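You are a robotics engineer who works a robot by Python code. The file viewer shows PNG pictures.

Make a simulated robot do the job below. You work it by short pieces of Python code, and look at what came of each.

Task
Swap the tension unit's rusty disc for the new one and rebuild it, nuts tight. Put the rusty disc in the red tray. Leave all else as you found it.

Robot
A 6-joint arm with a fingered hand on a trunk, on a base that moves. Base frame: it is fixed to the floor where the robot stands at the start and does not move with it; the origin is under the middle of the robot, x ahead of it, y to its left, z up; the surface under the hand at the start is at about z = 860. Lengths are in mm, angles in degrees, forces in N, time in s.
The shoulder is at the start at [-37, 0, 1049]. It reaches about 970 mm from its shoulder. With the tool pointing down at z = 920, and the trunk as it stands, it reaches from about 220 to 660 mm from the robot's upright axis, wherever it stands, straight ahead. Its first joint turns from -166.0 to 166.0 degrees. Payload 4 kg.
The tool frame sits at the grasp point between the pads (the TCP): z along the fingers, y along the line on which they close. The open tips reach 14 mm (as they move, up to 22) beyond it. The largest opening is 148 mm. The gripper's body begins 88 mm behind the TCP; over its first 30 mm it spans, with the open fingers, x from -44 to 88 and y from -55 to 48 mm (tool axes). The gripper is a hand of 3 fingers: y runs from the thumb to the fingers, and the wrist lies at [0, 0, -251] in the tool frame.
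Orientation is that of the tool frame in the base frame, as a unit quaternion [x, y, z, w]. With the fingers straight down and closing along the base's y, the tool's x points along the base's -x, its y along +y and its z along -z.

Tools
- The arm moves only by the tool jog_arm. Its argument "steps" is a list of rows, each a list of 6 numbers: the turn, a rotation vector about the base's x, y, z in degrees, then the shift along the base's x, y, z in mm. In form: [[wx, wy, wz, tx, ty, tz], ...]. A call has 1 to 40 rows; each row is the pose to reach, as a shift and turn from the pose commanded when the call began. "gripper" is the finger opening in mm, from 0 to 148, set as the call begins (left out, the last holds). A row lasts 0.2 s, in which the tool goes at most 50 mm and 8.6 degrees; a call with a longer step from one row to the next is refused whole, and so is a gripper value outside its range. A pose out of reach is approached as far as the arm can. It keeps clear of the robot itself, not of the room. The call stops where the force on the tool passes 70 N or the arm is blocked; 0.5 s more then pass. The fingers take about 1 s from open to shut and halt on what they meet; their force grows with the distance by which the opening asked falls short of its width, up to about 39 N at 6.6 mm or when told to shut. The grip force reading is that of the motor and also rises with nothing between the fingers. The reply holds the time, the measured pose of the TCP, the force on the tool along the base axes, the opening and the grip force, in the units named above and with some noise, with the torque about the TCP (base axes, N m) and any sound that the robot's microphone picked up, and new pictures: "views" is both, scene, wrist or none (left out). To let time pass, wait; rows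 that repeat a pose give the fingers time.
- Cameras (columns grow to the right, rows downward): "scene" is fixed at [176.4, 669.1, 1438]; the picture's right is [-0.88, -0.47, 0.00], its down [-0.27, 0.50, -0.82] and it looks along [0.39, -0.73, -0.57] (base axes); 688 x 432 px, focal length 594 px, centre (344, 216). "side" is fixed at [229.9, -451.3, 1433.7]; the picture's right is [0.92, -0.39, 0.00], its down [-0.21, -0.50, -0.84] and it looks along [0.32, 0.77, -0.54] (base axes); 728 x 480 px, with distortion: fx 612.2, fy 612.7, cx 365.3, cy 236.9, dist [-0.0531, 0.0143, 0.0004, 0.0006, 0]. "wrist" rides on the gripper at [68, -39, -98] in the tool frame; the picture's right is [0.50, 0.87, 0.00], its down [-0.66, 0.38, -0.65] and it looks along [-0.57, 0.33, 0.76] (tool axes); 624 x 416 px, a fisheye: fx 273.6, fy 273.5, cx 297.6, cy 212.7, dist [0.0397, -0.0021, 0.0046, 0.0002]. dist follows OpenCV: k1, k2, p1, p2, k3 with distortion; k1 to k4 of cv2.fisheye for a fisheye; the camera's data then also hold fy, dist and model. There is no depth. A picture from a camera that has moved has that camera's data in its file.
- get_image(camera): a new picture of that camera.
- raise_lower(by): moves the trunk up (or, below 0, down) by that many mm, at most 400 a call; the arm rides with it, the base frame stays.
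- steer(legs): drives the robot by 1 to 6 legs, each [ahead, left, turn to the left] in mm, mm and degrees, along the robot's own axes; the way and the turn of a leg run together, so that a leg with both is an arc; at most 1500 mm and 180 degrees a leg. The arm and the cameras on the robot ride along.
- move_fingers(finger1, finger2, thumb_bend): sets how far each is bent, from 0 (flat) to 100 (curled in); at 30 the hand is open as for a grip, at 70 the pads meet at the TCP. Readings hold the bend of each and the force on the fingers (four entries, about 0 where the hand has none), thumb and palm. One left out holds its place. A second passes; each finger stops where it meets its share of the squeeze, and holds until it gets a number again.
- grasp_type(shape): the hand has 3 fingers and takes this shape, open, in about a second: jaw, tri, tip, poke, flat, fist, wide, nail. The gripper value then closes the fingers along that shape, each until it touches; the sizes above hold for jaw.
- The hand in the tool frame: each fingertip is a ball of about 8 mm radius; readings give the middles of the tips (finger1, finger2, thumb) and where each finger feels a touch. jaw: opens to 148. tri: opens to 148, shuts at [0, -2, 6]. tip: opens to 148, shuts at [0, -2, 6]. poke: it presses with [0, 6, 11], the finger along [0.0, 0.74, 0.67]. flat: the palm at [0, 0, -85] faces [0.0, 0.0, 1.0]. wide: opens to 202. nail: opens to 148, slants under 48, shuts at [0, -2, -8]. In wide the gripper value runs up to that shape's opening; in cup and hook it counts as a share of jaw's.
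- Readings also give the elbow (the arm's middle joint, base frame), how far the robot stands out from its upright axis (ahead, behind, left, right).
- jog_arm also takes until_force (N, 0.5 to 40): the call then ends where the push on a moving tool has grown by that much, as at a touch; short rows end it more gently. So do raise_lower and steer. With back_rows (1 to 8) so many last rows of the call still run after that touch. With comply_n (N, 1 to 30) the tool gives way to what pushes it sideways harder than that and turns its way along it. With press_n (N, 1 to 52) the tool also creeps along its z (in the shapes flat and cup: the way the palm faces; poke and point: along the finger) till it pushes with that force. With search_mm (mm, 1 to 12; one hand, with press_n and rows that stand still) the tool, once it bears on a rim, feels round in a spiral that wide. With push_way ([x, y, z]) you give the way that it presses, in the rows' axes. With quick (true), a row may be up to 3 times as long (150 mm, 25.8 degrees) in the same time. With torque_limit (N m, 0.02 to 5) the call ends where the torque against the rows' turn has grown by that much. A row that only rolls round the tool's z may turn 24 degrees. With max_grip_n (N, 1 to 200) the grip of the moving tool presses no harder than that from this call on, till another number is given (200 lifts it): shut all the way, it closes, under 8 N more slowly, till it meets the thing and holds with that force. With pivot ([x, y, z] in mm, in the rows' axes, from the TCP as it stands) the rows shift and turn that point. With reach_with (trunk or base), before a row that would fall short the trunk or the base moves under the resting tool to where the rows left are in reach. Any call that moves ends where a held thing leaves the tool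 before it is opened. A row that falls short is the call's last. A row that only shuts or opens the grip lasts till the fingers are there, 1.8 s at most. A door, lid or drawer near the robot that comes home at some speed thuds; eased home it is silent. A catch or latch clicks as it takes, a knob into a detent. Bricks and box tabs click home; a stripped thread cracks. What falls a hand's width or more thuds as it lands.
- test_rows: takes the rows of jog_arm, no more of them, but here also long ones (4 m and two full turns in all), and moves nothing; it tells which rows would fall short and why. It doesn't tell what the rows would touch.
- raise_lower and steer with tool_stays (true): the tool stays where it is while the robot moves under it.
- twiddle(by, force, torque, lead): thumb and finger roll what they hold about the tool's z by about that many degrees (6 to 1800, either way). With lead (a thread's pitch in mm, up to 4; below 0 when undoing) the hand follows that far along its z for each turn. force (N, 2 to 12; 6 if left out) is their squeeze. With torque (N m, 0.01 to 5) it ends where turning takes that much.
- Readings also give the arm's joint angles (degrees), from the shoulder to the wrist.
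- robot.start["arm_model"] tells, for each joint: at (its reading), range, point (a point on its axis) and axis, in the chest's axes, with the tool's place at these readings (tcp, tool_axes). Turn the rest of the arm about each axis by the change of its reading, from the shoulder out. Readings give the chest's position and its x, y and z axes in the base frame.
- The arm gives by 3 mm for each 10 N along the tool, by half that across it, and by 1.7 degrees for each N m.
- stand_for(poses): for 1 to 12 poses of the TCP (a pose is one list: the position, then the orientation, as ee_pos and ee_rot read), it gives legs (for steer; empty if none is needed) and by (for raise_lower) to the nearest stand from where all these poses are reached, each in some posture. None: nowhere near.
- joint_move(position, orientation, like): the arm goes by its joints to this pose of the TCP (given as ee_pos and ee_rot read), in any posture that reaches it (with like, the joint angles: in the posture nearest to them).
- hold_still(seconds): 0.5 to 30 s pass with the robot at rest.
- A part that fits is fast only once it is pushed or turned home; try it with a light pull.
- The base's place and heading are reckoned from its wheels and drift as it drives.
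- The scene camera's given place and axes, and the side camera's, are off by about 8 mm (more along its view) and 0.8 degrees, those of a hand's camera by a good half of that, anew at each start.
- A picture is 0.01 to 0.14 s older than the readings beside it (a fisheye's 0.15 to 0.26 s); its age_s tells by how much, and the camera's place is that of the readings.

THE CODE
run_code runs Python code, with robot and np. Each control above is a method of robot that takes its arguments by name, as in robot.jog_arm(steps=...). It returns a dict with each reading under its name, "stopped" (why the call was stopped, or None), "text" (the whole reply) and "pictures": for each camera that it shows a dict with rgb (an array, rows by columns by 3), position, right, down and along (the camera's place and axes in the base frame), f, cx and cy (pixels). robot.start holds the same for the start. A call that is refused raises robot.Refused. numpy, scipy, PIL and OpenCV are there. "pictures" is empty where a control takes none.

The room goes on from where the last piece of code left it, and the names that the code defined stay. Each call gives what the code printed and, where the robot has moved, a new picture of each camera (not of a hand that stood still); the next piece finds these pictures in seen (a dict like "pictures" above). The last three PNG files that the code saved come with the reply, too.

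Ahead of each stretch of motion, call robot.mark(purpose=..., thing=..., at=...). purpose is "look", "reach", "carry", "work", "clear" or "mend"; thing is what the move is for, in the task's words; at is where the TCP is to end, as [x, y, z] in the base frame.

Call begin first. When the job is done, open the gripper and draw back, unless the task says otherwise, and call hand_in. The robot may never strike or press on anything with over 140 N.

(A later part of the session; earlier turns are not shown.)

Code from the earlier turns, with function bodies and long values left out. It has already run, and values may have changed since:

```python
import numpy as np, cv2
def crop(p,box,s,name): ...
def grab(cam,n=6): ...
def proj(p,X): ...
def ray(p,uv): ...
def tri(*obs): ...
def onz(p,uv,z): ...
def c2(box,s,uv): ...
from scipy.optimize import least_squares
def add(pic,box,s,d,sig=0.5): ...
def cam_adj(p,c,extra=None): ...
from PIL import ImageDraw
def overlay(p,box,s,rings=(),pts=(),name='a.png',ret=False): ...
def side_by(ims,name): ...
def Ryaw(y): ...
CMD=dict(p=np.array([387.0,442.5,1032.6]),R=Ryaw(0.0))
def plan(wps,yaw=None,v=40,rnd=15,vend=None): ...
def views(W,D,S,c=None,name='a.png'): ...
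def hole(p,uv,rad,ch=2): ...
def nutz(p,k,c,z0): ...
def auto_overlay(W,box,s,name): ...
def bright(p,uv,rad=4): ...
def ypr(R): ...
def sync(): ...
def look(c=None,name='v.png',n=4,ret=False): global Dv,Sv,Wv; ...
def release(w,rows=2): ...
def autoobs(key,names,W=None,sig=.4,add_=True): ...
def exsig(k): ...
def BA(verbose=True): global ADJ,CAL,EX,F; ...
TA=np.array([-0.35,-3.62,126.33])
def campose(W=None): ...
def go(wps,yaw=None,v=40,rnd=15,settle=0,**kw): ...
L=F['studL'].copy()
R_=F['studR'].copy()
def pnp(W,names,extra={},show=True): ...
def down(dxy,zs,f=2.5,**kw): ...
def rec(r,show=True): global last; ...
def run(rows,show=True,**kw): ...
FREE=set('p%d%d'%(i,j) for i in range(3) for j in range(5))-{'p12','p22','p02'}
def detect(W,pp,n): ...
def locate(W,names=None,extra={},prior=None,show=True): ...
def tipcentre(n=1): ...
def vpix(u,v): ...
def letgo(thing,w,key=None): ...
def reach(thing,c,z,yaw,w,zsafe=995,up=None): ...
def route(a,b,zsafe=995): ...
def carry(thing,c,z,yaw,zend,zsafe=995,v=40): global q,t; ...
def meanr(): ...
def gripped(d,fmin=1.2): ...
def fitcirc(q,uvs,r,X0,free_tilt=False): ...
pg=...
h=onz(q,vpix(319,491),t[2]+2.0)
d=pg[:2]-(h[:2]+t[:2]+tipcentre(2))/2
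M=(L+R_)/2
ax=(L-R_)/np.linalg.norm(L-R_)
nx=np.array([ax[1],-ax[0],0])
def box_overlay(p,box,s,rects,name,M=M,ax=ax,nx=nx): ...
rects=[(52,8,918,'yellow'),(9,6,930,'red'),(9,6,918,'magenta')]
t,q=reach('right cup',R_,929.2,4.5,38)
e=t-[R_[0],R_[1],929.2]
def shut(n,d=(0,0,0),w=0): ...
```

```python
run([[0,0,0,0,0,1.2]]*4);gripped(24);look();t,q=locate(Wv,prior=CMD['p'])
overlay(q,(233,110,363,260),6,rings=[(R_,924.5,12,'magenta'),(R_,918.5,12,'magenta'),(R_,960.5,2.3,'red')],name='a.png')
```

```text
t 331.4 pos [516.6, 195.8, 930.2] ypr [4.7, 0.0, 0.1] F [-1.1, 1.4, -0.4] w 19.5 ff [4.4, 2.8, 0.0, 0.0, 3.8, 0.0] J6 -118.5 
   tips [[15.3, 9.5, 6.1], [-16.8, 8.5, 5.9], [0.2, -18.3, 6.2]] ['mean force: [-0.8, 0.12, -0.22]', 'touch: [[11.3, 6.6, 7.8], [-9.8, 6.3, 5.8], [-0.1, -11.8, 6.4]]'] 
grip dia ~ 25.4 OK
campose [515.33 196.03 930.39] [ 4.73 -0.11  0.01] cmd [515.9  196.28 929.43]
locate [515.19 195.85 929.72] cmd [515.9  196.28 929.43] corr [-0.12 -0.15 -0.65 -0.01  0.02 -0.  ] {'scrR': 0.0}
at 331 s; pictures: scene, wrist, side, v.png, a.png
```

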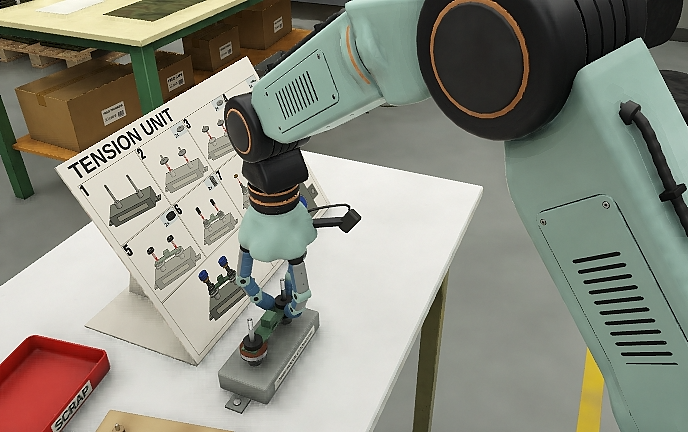

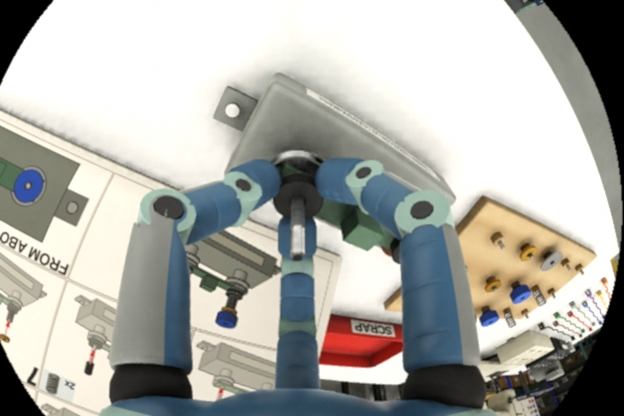

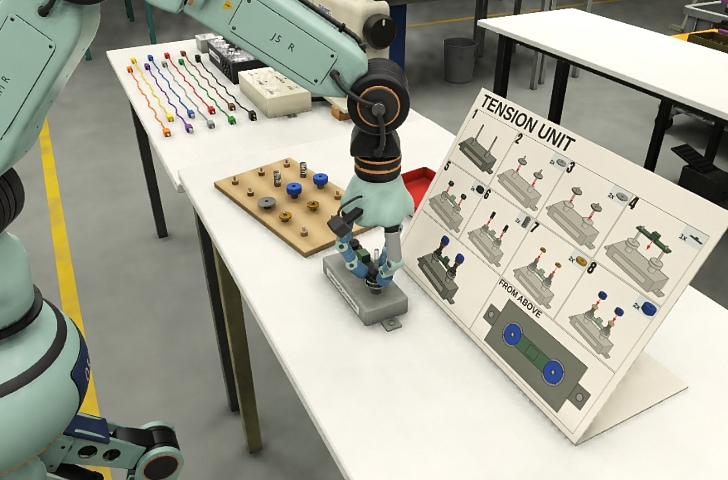

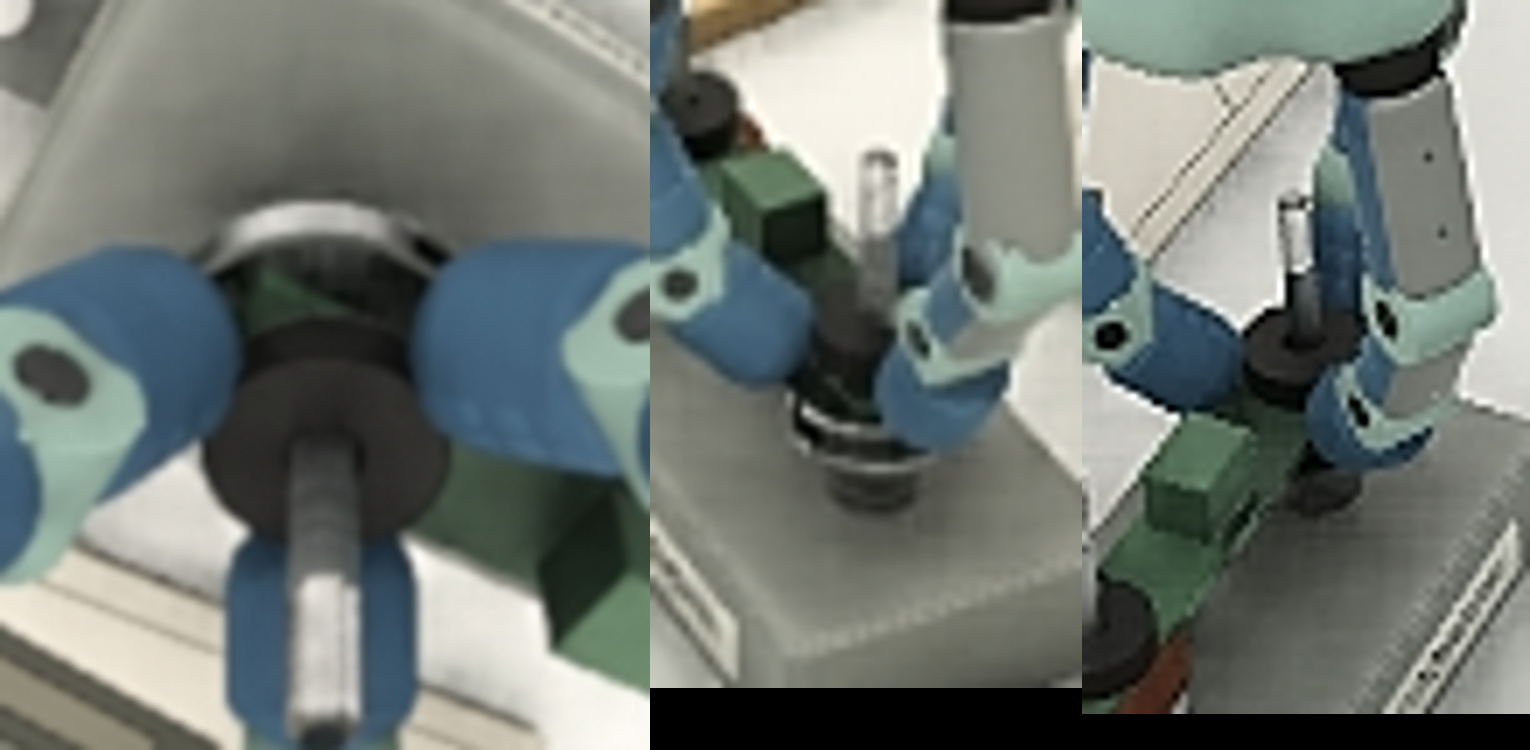

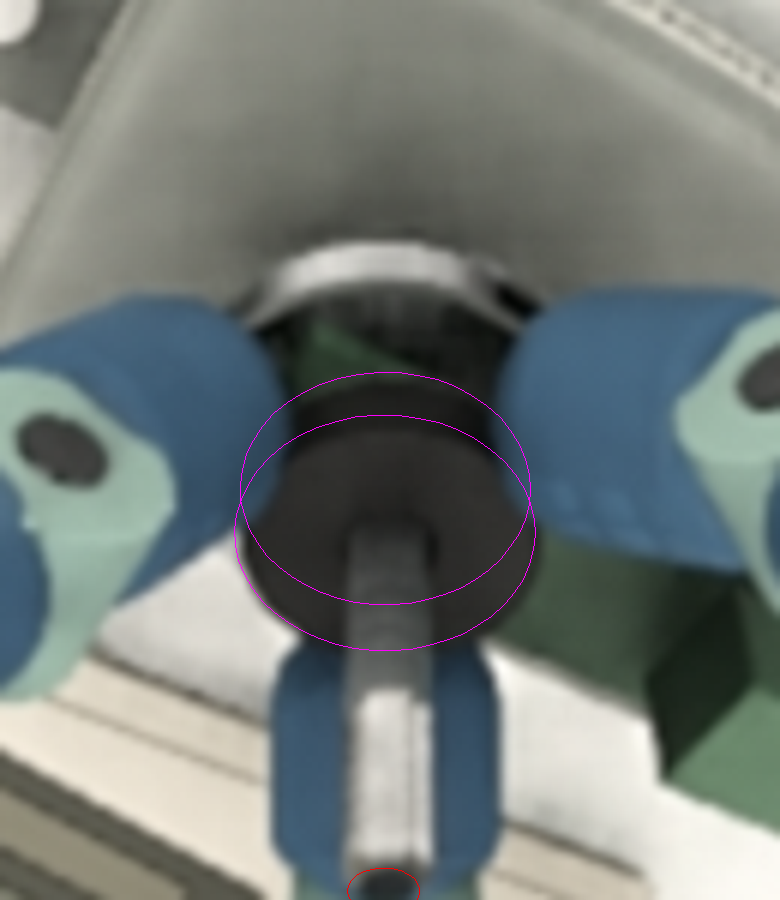

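```python
CMD['p']=(t+CMD['p'])/2
pg=F['p10'];carry('right cup',pg[:2]-tipcentre(),903,4.5,889.5,zsafe=992,v=35)
gripped(24);print(t[:2]+tipcentre(),pg)
```

```text
t 334.7 pos [533.0, 423.3, 904.2] ypr [4.7, 0.0, 0.1] F [-0.1, 0.6, 0.3] w 19.4 ff [3.7, 3.1, 0.0, 0.0, 3.8, 0.0] J6 -89.5 
   tips [[16.1, 9.1, 8.1], [-15.0, 9.6, 5.7], [0.2, -18.3, 6.2]] ['mean force: [-0.17, -0.05, -0.51]', 'touch: [[11.6, 5.5, 7.2], [-10.2, 6.1, 6.3], [-0.5, -12.3, 6.6]]'] 
campose [532.51 422.21 901.95] [ 4.76 -0.05  0.04] cmd [531.79 423.16 903.  ]
locate [532.07 423.4  902.87] cmd [531.79 423.16 903.  ] corr [-0.45  1.17  0.9   0.05  0.01 -0.05] {'p00': 0.1, 'p03': 0.2, 'p20': 0.0}
grip dia ~ 25.0 OK
[531.68185405 423.27127007] [532.25251018 423.25793981 887.03970848]
at 335 s; pictures: scene, wrist, side, v.png
```

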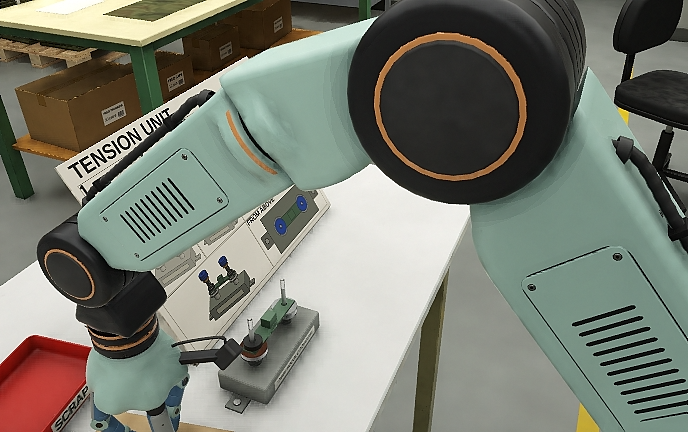

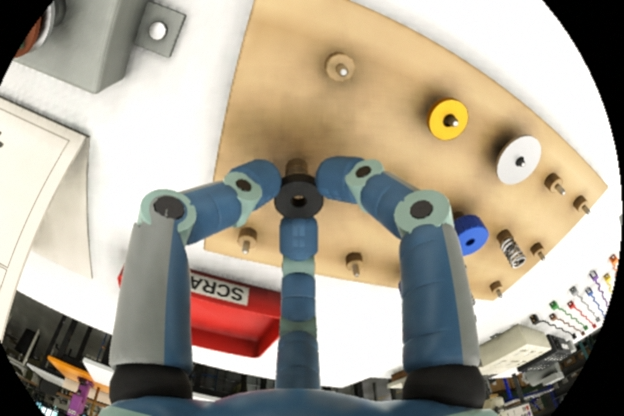

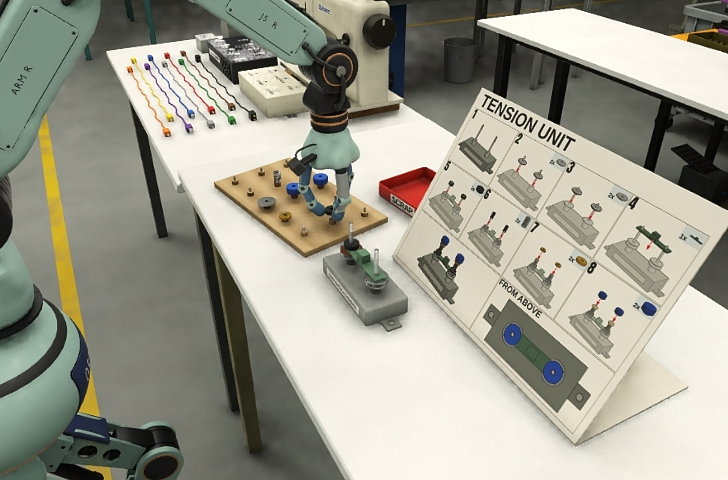

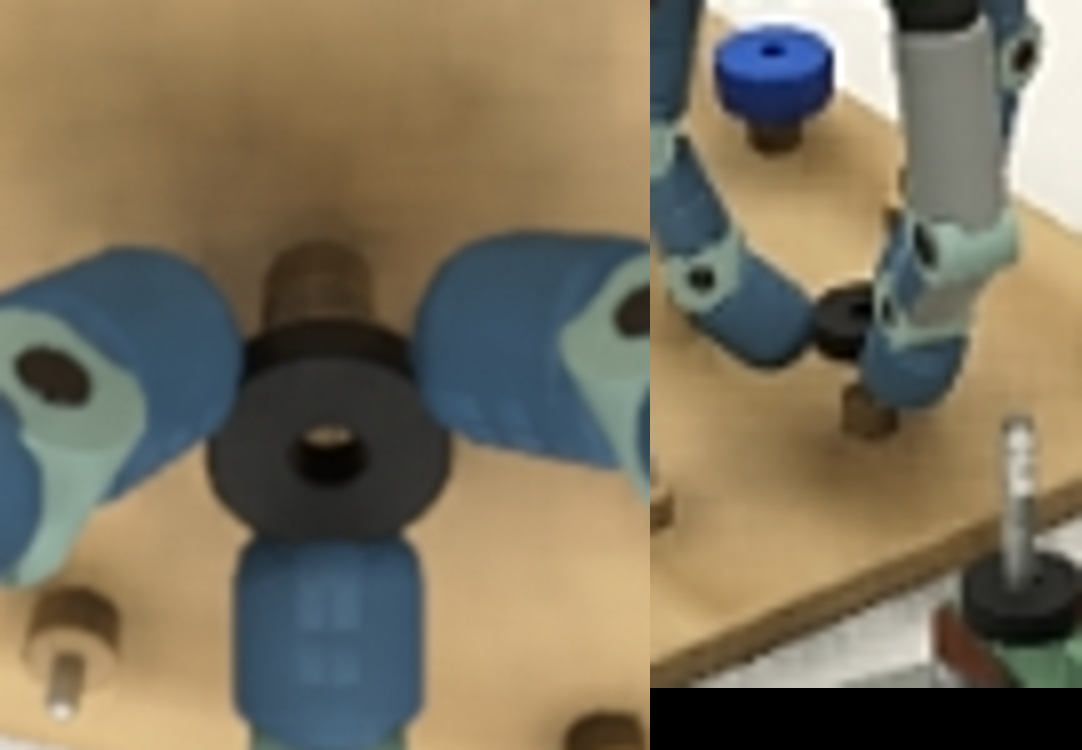

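```python
h=onz(q,vpix(329,456),t[2]-3.6);print(h)
d=pg[:2]-(h[:2]*2+t[:2]+tipcentre())/3;print(d)
down(d,[1,3.5,6,8.5,10.5,11.8,12.6,13.3,14,14.6],f=2)
look(name='v1.png');t,q=locate(Wv,prior=CMD['p']);CMD['p']=t.copy()
if t[2]<891.5:
    FREE.discard('p10')
    letgo('right cup',36,'cupR')
    t,q=reach('left cup',L,929.6,-55.5,36,zsafe=992)
    e=t-[L[0],L[1],929.6];print(e)
    overlay(q,(233,110,363,275),6,rings=[(L,924.5,12,'magenta'),(L,918.5,12,'magenta'),(L,960.5,2.3,'red')],name='a.png')
```

```text
[532.  424.3 899.3]
[ 0.35855883 -0.69915022]
t 336.9 pos [533.9, 423.1, 889.9] ypr [4.7, 0.0, 0.1] F [-0.6, -0.2, 0.8] w 20.8 ff [4.0, 2.8, 0.0, 0.0, 3.7, 0.1] J6 -89.6 
   tips [[16.1, 9.2, 6.0], [-16.2, 8.8, 5.1], [0.2, -18.3, 6.2]] ['touch: [[9.1, 5.5, 6.2], [-9.9, 6.1, 5.1], [0.1, -11.7, 5.8]]'] 
went down 12.55 to [532.43 422.7  888.27]
campose [532.22 422.86 889.39] [ 4.71 -0.1   0.04] cmd [532.43 422.7  888.27]
locate [532.39 422.38 889.92] cmd [532.43 422.7  888.27] corr [ 0.16 -0.21  0.64 -0.15 -0.   -0.02] {'p00': 0.3, 'p03': 0.2, 'p10': 0.6, 'scrL': 0.8}
t 338.1 pos [534.1, 423.2, 889.6] ypr [4.7, 0.0, 0.1] F [0.4, -0.4, -0.2] w 36.5 ff [0.0, 0.1, 0.0, 0.0, 0.0, 0.1] J6 -89.6 
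   tips [[23.1, 13.4, 5.8], [-21.6, 13.2, 5.2], [-0.1, -26.0, 6.3]] ['mean force: [-0.19, -0.37, 0.41]'] 
locate [532.43 422.28 889.32] cmd [532.39 422.38 889.92] corr [-0.07 -0.28  0.36 -0.21 -0.03 -0.04] {'p00': 0.2, 'p03': 0.3, 'scrL': 0.2}
t 340.8 pos [510.7, 278.5, 928.5] ypr [-55.3, -0.0, 0.1] F [-0.2, -0.4, 0.1] w 37.5 ff [0.1, 0.0, 0.0, 0.1, 0.1, 0.0] J6 -49.2 
   tips [[23.1, 13.4, 5.8], [-21.6, 13.2, 5.2], [-0.1, -26.0, 6.3]] ['mean force: [-0.02, -0.18, 0.12]'] 
campose [509.55 277.71 929.18] [-5.536e+01 -1.000e-02  1.400e-01] cmd [509.8 276.1 929.6]
locate [508.66 276.94 929.53] cmd [509.8 276.1 929.6] corr [-0.58 -0.23  0.4   0.03  0.02 -0.47] {'p00': 0.1, 'scrL': 0.6, 'scrR': 0.9}
[-1.13535362  0.83980607 -0.06909985]
at 341 s; pictures: scene, wrist, side, v1.png, v0.png, a.png
```

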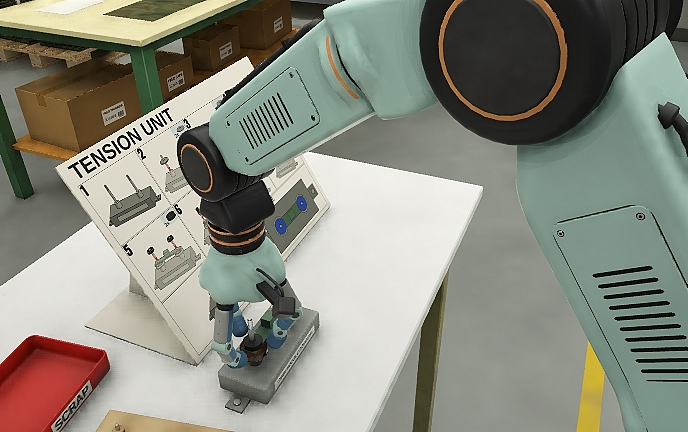

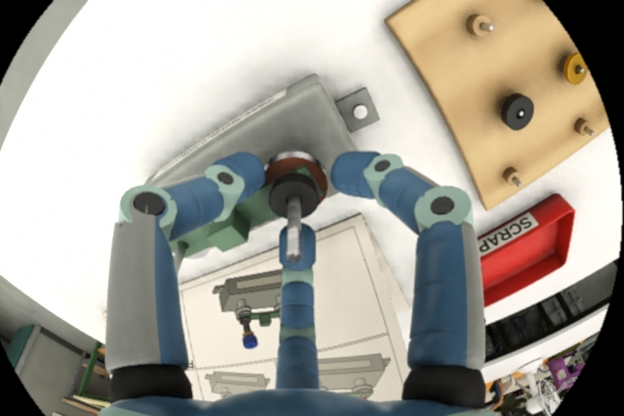

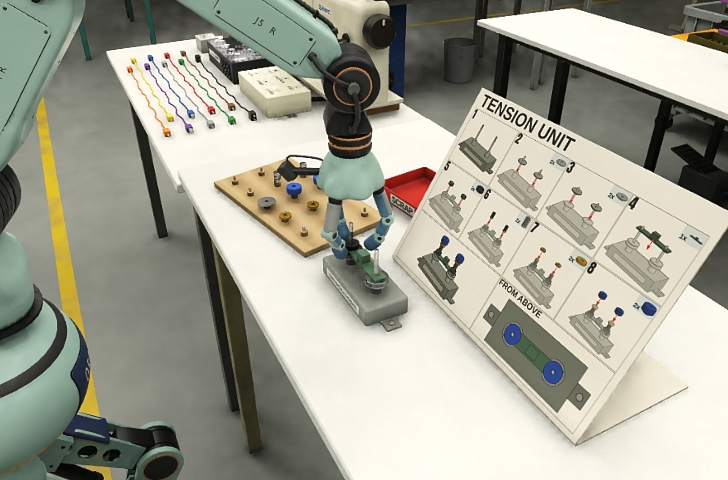

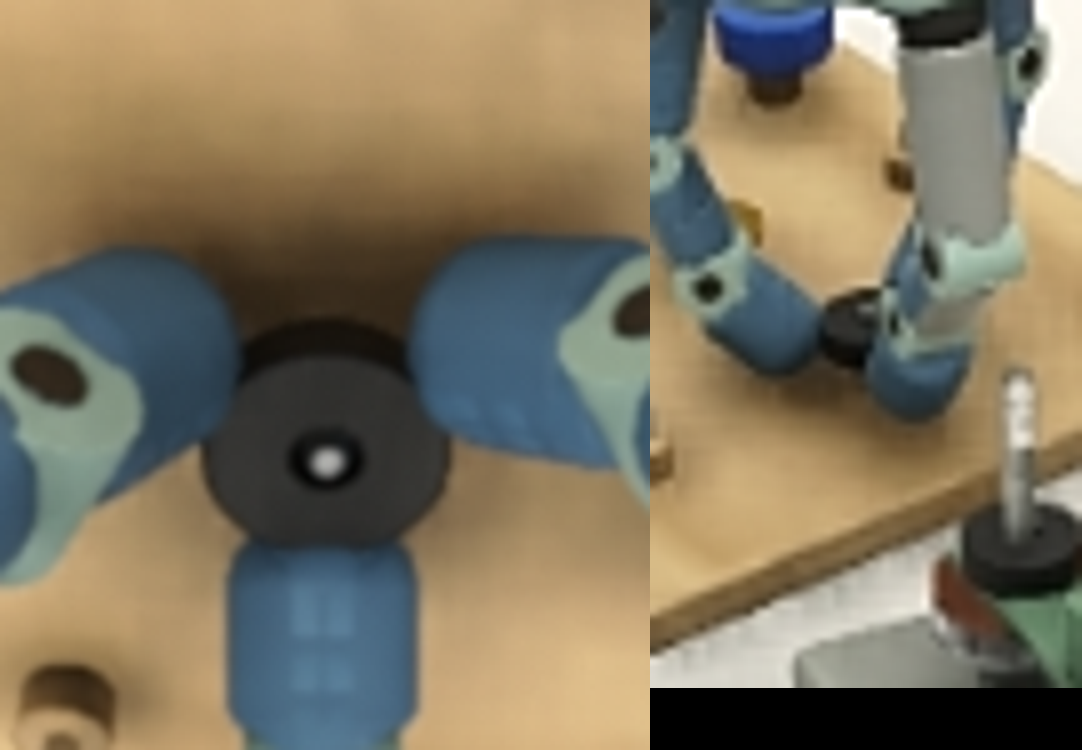

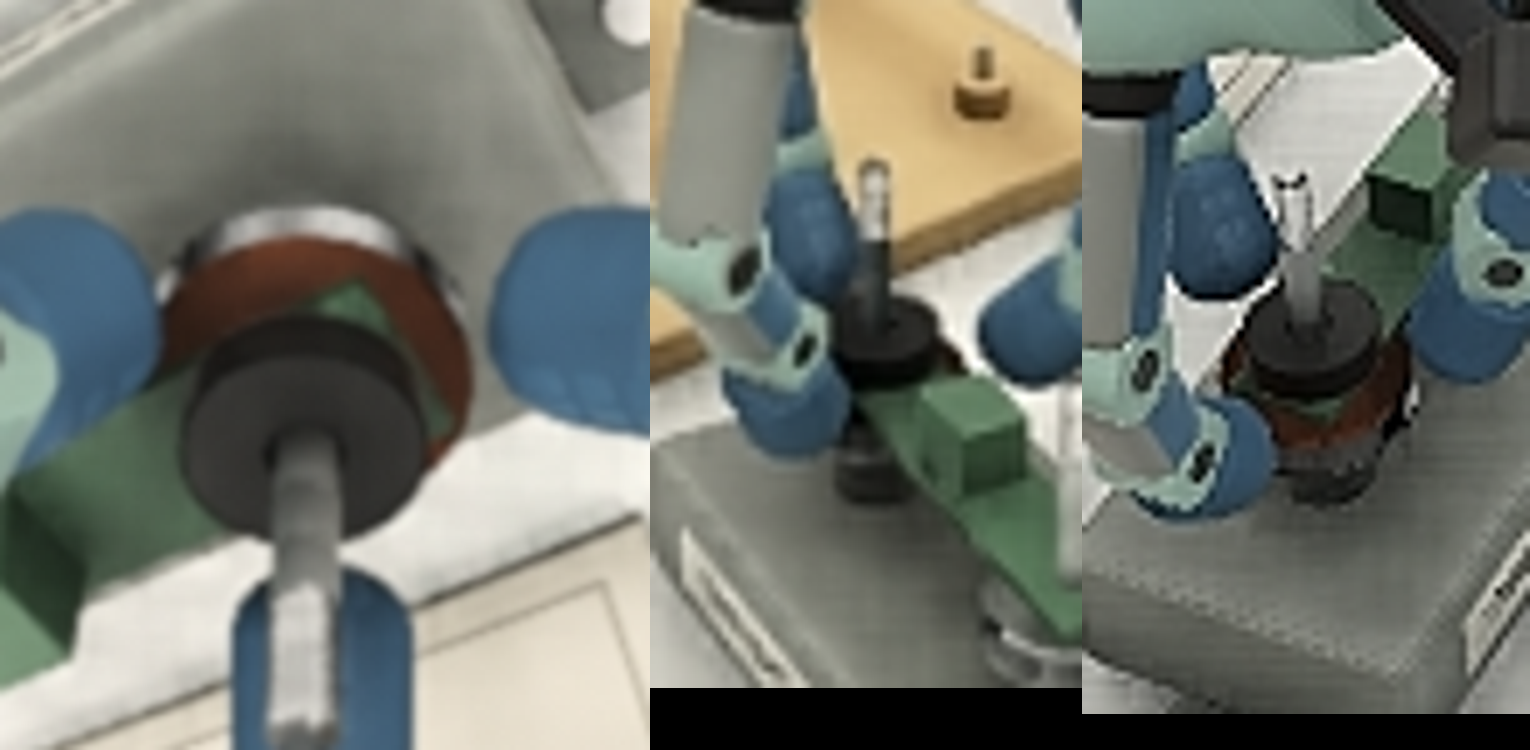

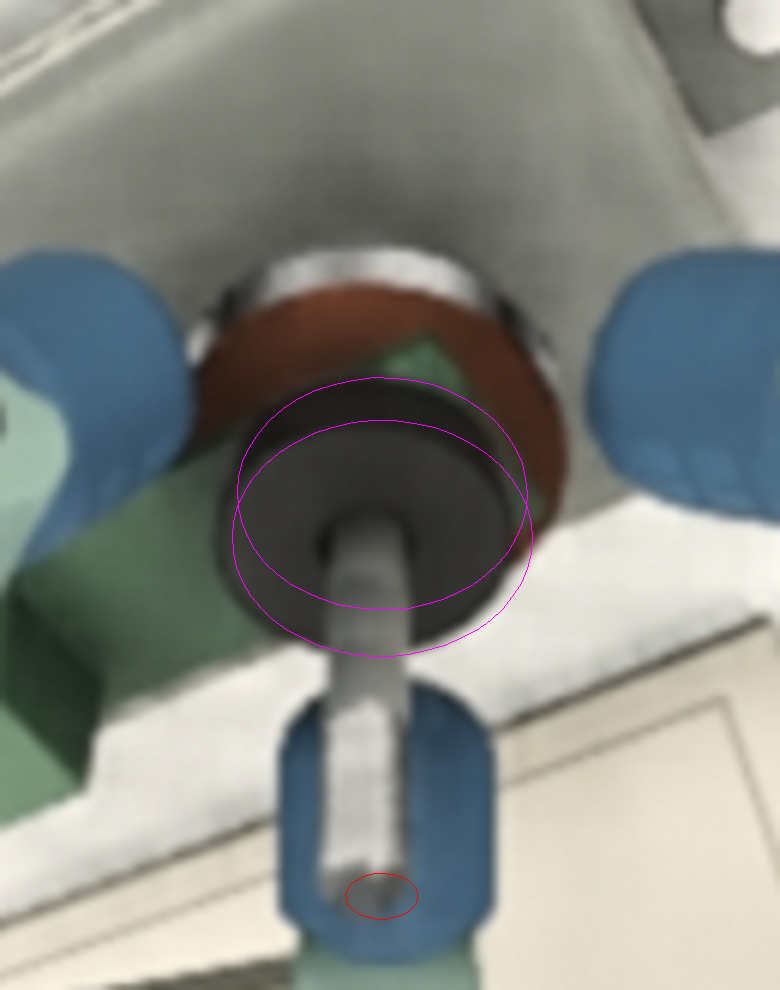

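```python
def locate(W,names=None,extra={},prior=None,show=True):
    names=sorted(FREE)+['scrL','scrR','studL','studR'] if names is None else names
    e0=np.zeros(6)
    if prior is not None: e0[:3]=0.5*(prior-campose(W)[0])
    pp=cam_adj(W,CAL['W'],e0);ob={}
    im=W['rgb'].astype(int);fing=((im[...,2]>im[...,0]+25)|(im[...,1]>im[...,0]+18))
    for n in names:
        u=detect(W,pp,n)
        if u is None or np.isnan(u).any(): continue
        k=9 if n[:3]=='scr' else 3;x,y=int(round(u[0])),int(round(u[1]))
        if n[:4]!='stud' and fing[max(y-k,0):y+k+1,max(x-k,0):x+k+1].mean()>.03: continue
        ob[n]=u
    ob.update(extra)
    while True:
        if not ob: print('nothing seen');return campose(W)[0]+e0[:3],pp
        X=np.array([F[n] if isinstance(n,str) else n for n in ob]);U=np.array(list(ob.values()))
        def res(e): return np.r_[((proj(cam_adj(W,CAL['W'],e),X)-U)/.35).ravel(),(e-e0)/[.9,.9,.9,.07,.07,.07]]
        s=least_squares(res,e0)
        q=cam_adj(W,CAL['W'],s.x);er=np.linalg.norm(proj(q,X)-U,axis=1)
        auto=np.array([n not in extra for n in ob]);e2=er*auto
        if e2.max()<.9: break
        ob.pop(list(ob)[e2.argmax()])
    tcp=q['position']+np.c_[q['right'],q['down'],q['along']]@TA
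    if show: print('locate',tcp.round(2),'cmd',CMD['p'].round(2),'corr',s.x.round(2),dict(zip(ob,er.round(1).tolist())))
    return tcp,q
FREE|={'p10','p01','p11'}
t,q=locate(Wv,extra={'studL':np.array(c2((233,110),6,(366,888)))})
overlay(q,(233,110,363,275),6,rings=[(L,924.5,12,'magenta'),(L,918.5,12,'magenta'),(L,960.5,2.3,'red'),(L,913.5,17,'lime')],name='a.png')
```

```text
locate [509.75 277.4  929.49] cmd [508.66 276.94 929.53] corr [ 0.26 -0.23  0.34 -0.06  0.05  0.02] {'p00': 0.2, 'p10': 0.3, 'scrL': 0.5, 'studL': 0.4}
at 341 s; pictures: a.png
```

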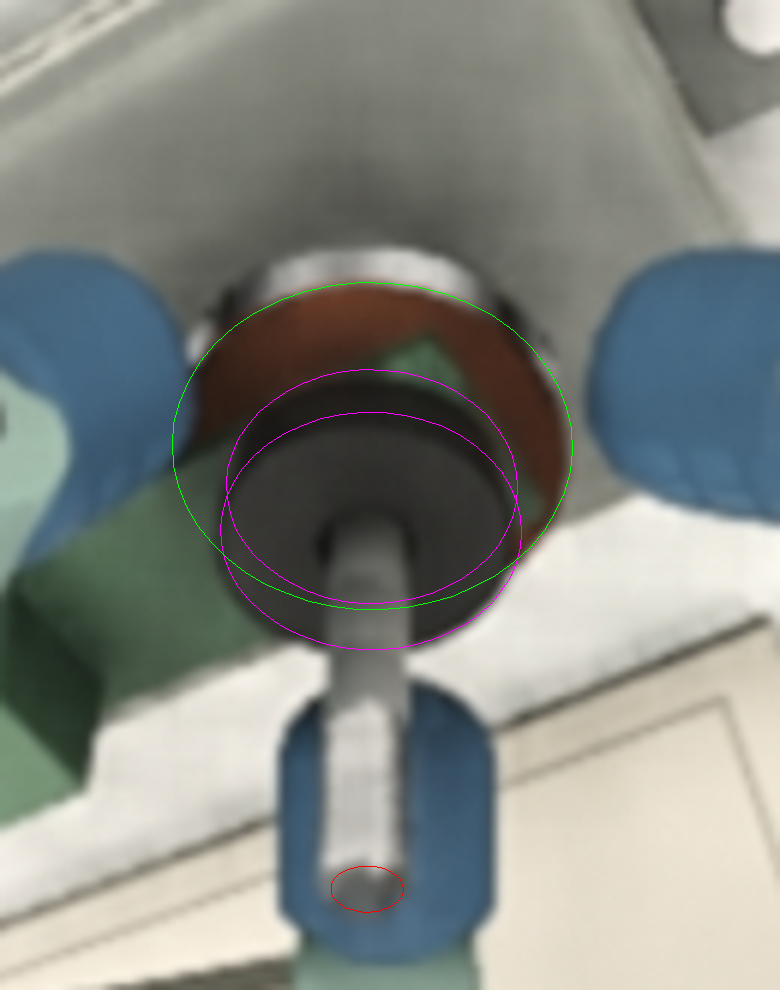

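```python
def shut(n,d=(0,0,0),w=0): 
    r=[0,0,0,*map(float,d)]
    return run([r]*(2 if not np.any(d) else 5),gripper=w,max_grip_n=n)
CMD['p']=t.copy()
shut(5,(0.0,-1.4,0.2));look(name='v0.png')
if gripped(24.5):
    pg=F['p00'];carry('left cup',pg[:2]-tipcentre(),903,-55.5,889.5,zsafe=992,v=35)
    gripped(24);print(t[:2]+tipcentre(),pg)
```

```text
t 342.3 pos [509.5, 275.3, 930.4] ypr [-55.3, -0.0, 0.1] F [-2.1, -1.4, 1.2] w 19.6 ff [3.6, 3.3, 0.0, 0.0, 6.2, 0.0] J6 -49.5 
   tips [[16.7, 10.3, 6.5], [-16.4, 9.2, 5.3], [-0.3, -17.2, 6.4]] ['mean force: [-1.07, -0.51, 0.47]', 'touch: [[11.6, 7.1, 7.4], [-11.0, 6.0, 7.8], [1.1, -11.8, 6.9]]'] 
campose [510.87 276.57 928.67] [-55.29  -0.1    0.19] cmd [509.75 276.   929.69]
grip dia ~ 25.7 OK
t 344.8 pos [474.7, 405.1, 903.8] ypr [-55.4, -0.1, -0.0] F [0.5, -0.6, -0.8] w 20.2 ff [4.1, 3.8, 0.1, 0.1, 3.9, 0.0] J6 -31.3 
   tips [[15.8, 8.8, 5.2], [-14.3, 8.7, 5.2], [-0.3, -17.2, 6.4]] ['mean force: [0.04, 0.44, 0.2]', 'touch: [[11.0, 7.2, 4.7], [-10.2, 6.1, 5.3], [0.5, -10.5, 6.2]]'] 
campose [474.3  406.09 902.62] [-55.37  -0.09  -0.09] cmd [473.76 405.19 903.  ]
locate [473.58 405.51 902.12] cmd [473.76 405.19 903.  ] corr [-0.69 -0.57 -0.48  0.    0.02 -0.  ] {'p01': 0.0, 'p10': 0.1}
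grip dia ~ 23.3 OK
[473.23677957 406.21933659] [474.62981436 406.31422571 886.98343277]
at 345 s; pictures: scene, wrist, side, v0.png, v.png
```

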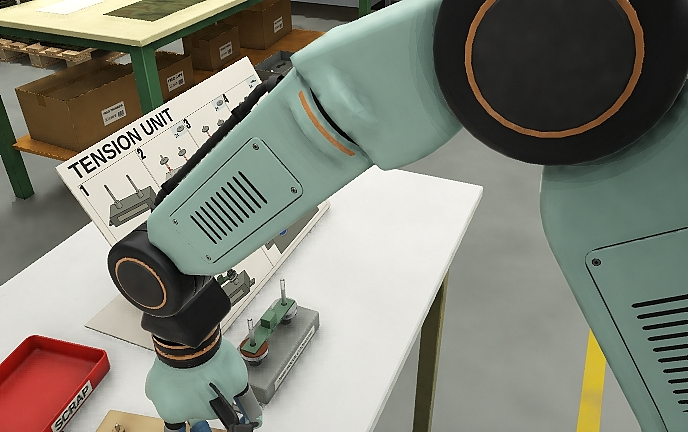

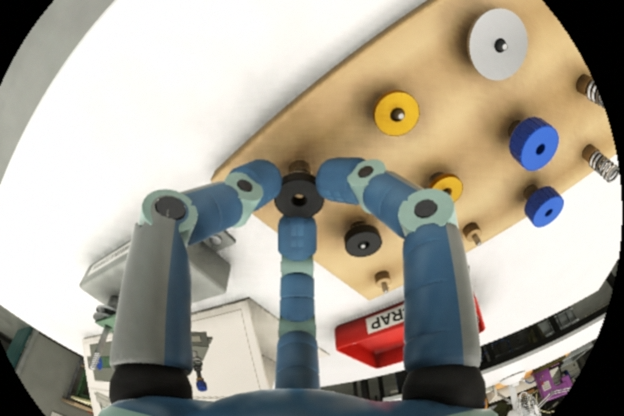

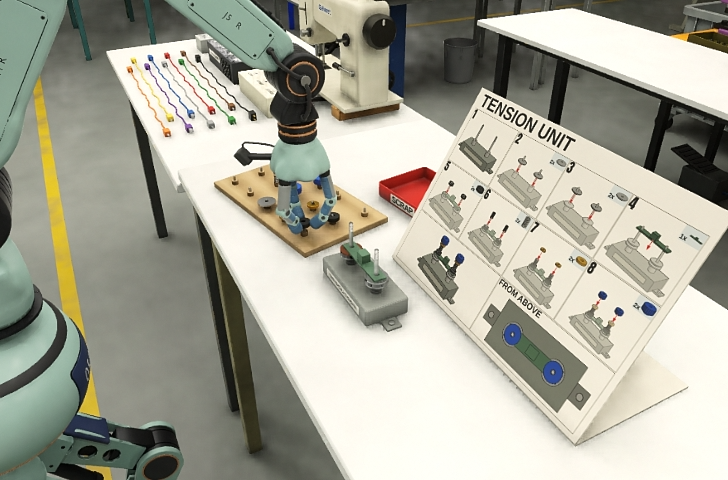

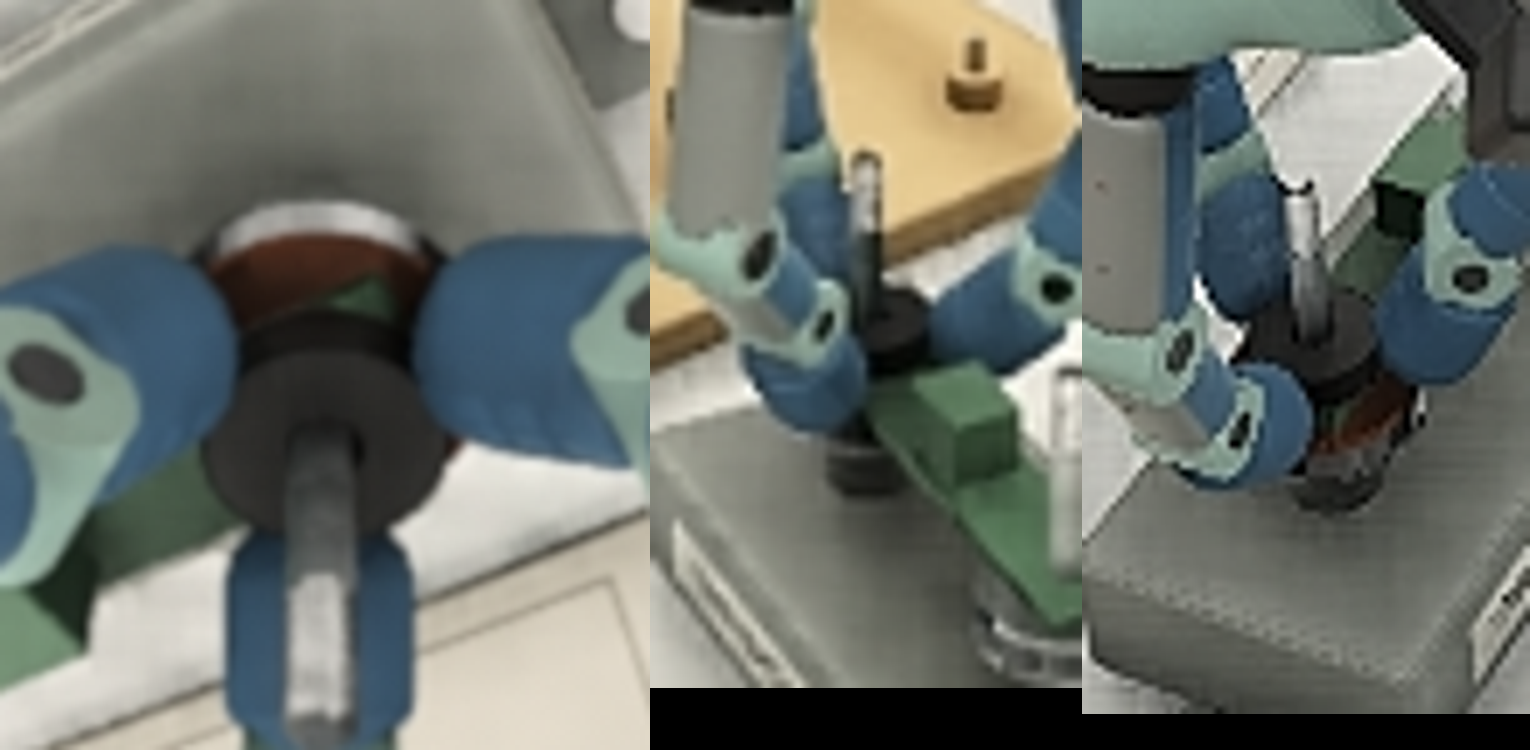

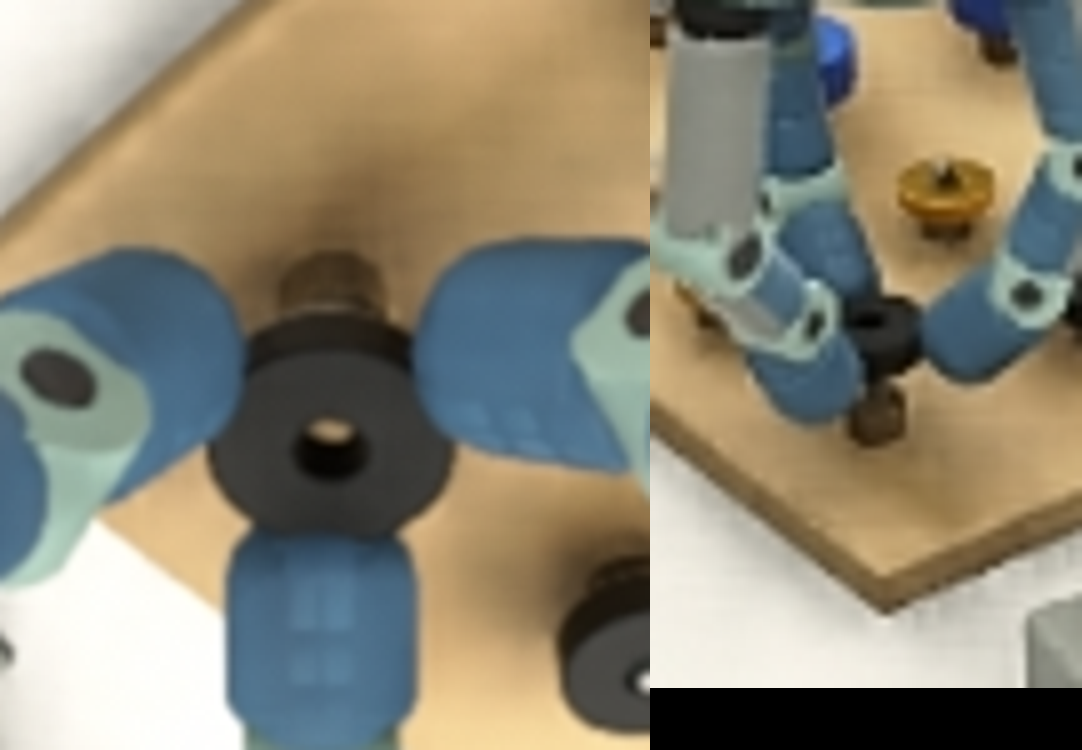

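```python
h=onz(q,vpix(331,450),t[2]-4.0);print(h)
d=pg[:2]-(h[:2]*2+t[:2]+tipcentre())/3;print(d)
down(d,[1,3.5,6,8.5,10.3,11.5,12.3,13,13.6],f=2)
look(name='v1.png');t,q=locate(Wv,prior=CMD['p']);CMD['p']=t.copy()
if t[2]<891.5:
    letgo('left cup',36,'cupL')
    G=M+3*nx
    t,q=reach('bridge',G,933.5,-85.5,32,zsafe=992)
    e=t-[G[0],G[1],933.5];print(e)
    box_overlay(q,(180,110,420,290),6,[(51.5,10,918.5,'yellow'),(9,6,931,'red'),(9,6,918.5,'magenta')],'a.png')
```

```text
[474.  406.3 898.1]
[0.88422117 0.04111352]
t 347.5 pos [475.6, 404.1, 890.6] ypr [-55.4, -0.1, -0.0] F [-0.4, 0.2, 1.4] w 20.3 ff [4.3, 4.1, 0.0, 0.1, 4.4, 0.1] J6 -31.4 
   tips [[15.8, 8.8, 5.2], [-14.3, 8.7, 5.2], [-0.3, -17.2, 6.4]] ['touch: [[10.7, 6.3, 4.9], [-10.2, 6.2, 4.4], [0.6, -10.5, 6.0]]'] STOP: stopped in row 9: the force on the tool changed by as much as was asked; the commanded pose now lies on the ro
went down 12.11 to [474.47 405.55 890.  ]
campose [475.72 404.8  890.51] [-5.523e+01 -1.200e-01 -1.000e-02] cmd [474.47 405.55 890.  ]
locate [474.54 405.37 889.59] cmd [474.47 405.55 890.  ] corr [-1.13  0.58 -0.88  0.01  0.02 -0.02] {'p00': 0.2, 'p01': 0.2, 'p10': 0.2}
t 348.6 pos [475.7, 404.1, 890.3] ypr [-55.4, -0.1, -0.0] F [0.0, -0.6, 0.1] w 36.0 ff [0.1, 0.0, 0.1, 0.0, 0.0, 0.1] J6 -31.4 
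   tips [[21.3, 12.4, 5.8], [-21.9, 13.0, 6.0], [0.0, -25.7, 6.3]] ['mean force: [-0.23, 0.03, 0.35]'] 
locate [474.65 405.37 889.2 ] cmd [474.54 405.37 889.59] corr [-1.12  0.46 -0.97  0.01  0.02 -0.02] {'p00': 0.2, 'p01': 0.2, 'p10': 0.2}
t 351.3 pos [515.3, 234.7, 935.7] ypr [-85.2, -0.2, 0.1] F [0.0, -0.1, -0.4] w 32.0 ff [0.0, 0.1, 0.0, 0.1, 0.0, 0.0] J6 -24.1 
   tips [[21.4, 12.2, 5.6], [-20.8, 12.1, 5.7], [-0.1, -24.2, 6.2]] ['mean force: [0.07, -0.33, 0.16]'] 
campose [516.5  236.6  934.16] [-85.16  -0.21   0.15] cmd [515.91 236.47 933.5 ]
locate [516.38 236.73 933.89] cmd [515.91 236.47 933.5 ] corr [-0.12  0.13 -0.27  0.   -0.    0.  ] {'scrL': 0.0}
[0.47638675 0.26363912 0.38792854]
at 351 s; pictures: scene, wrist, side, v1.png, v0.png, a.png
```

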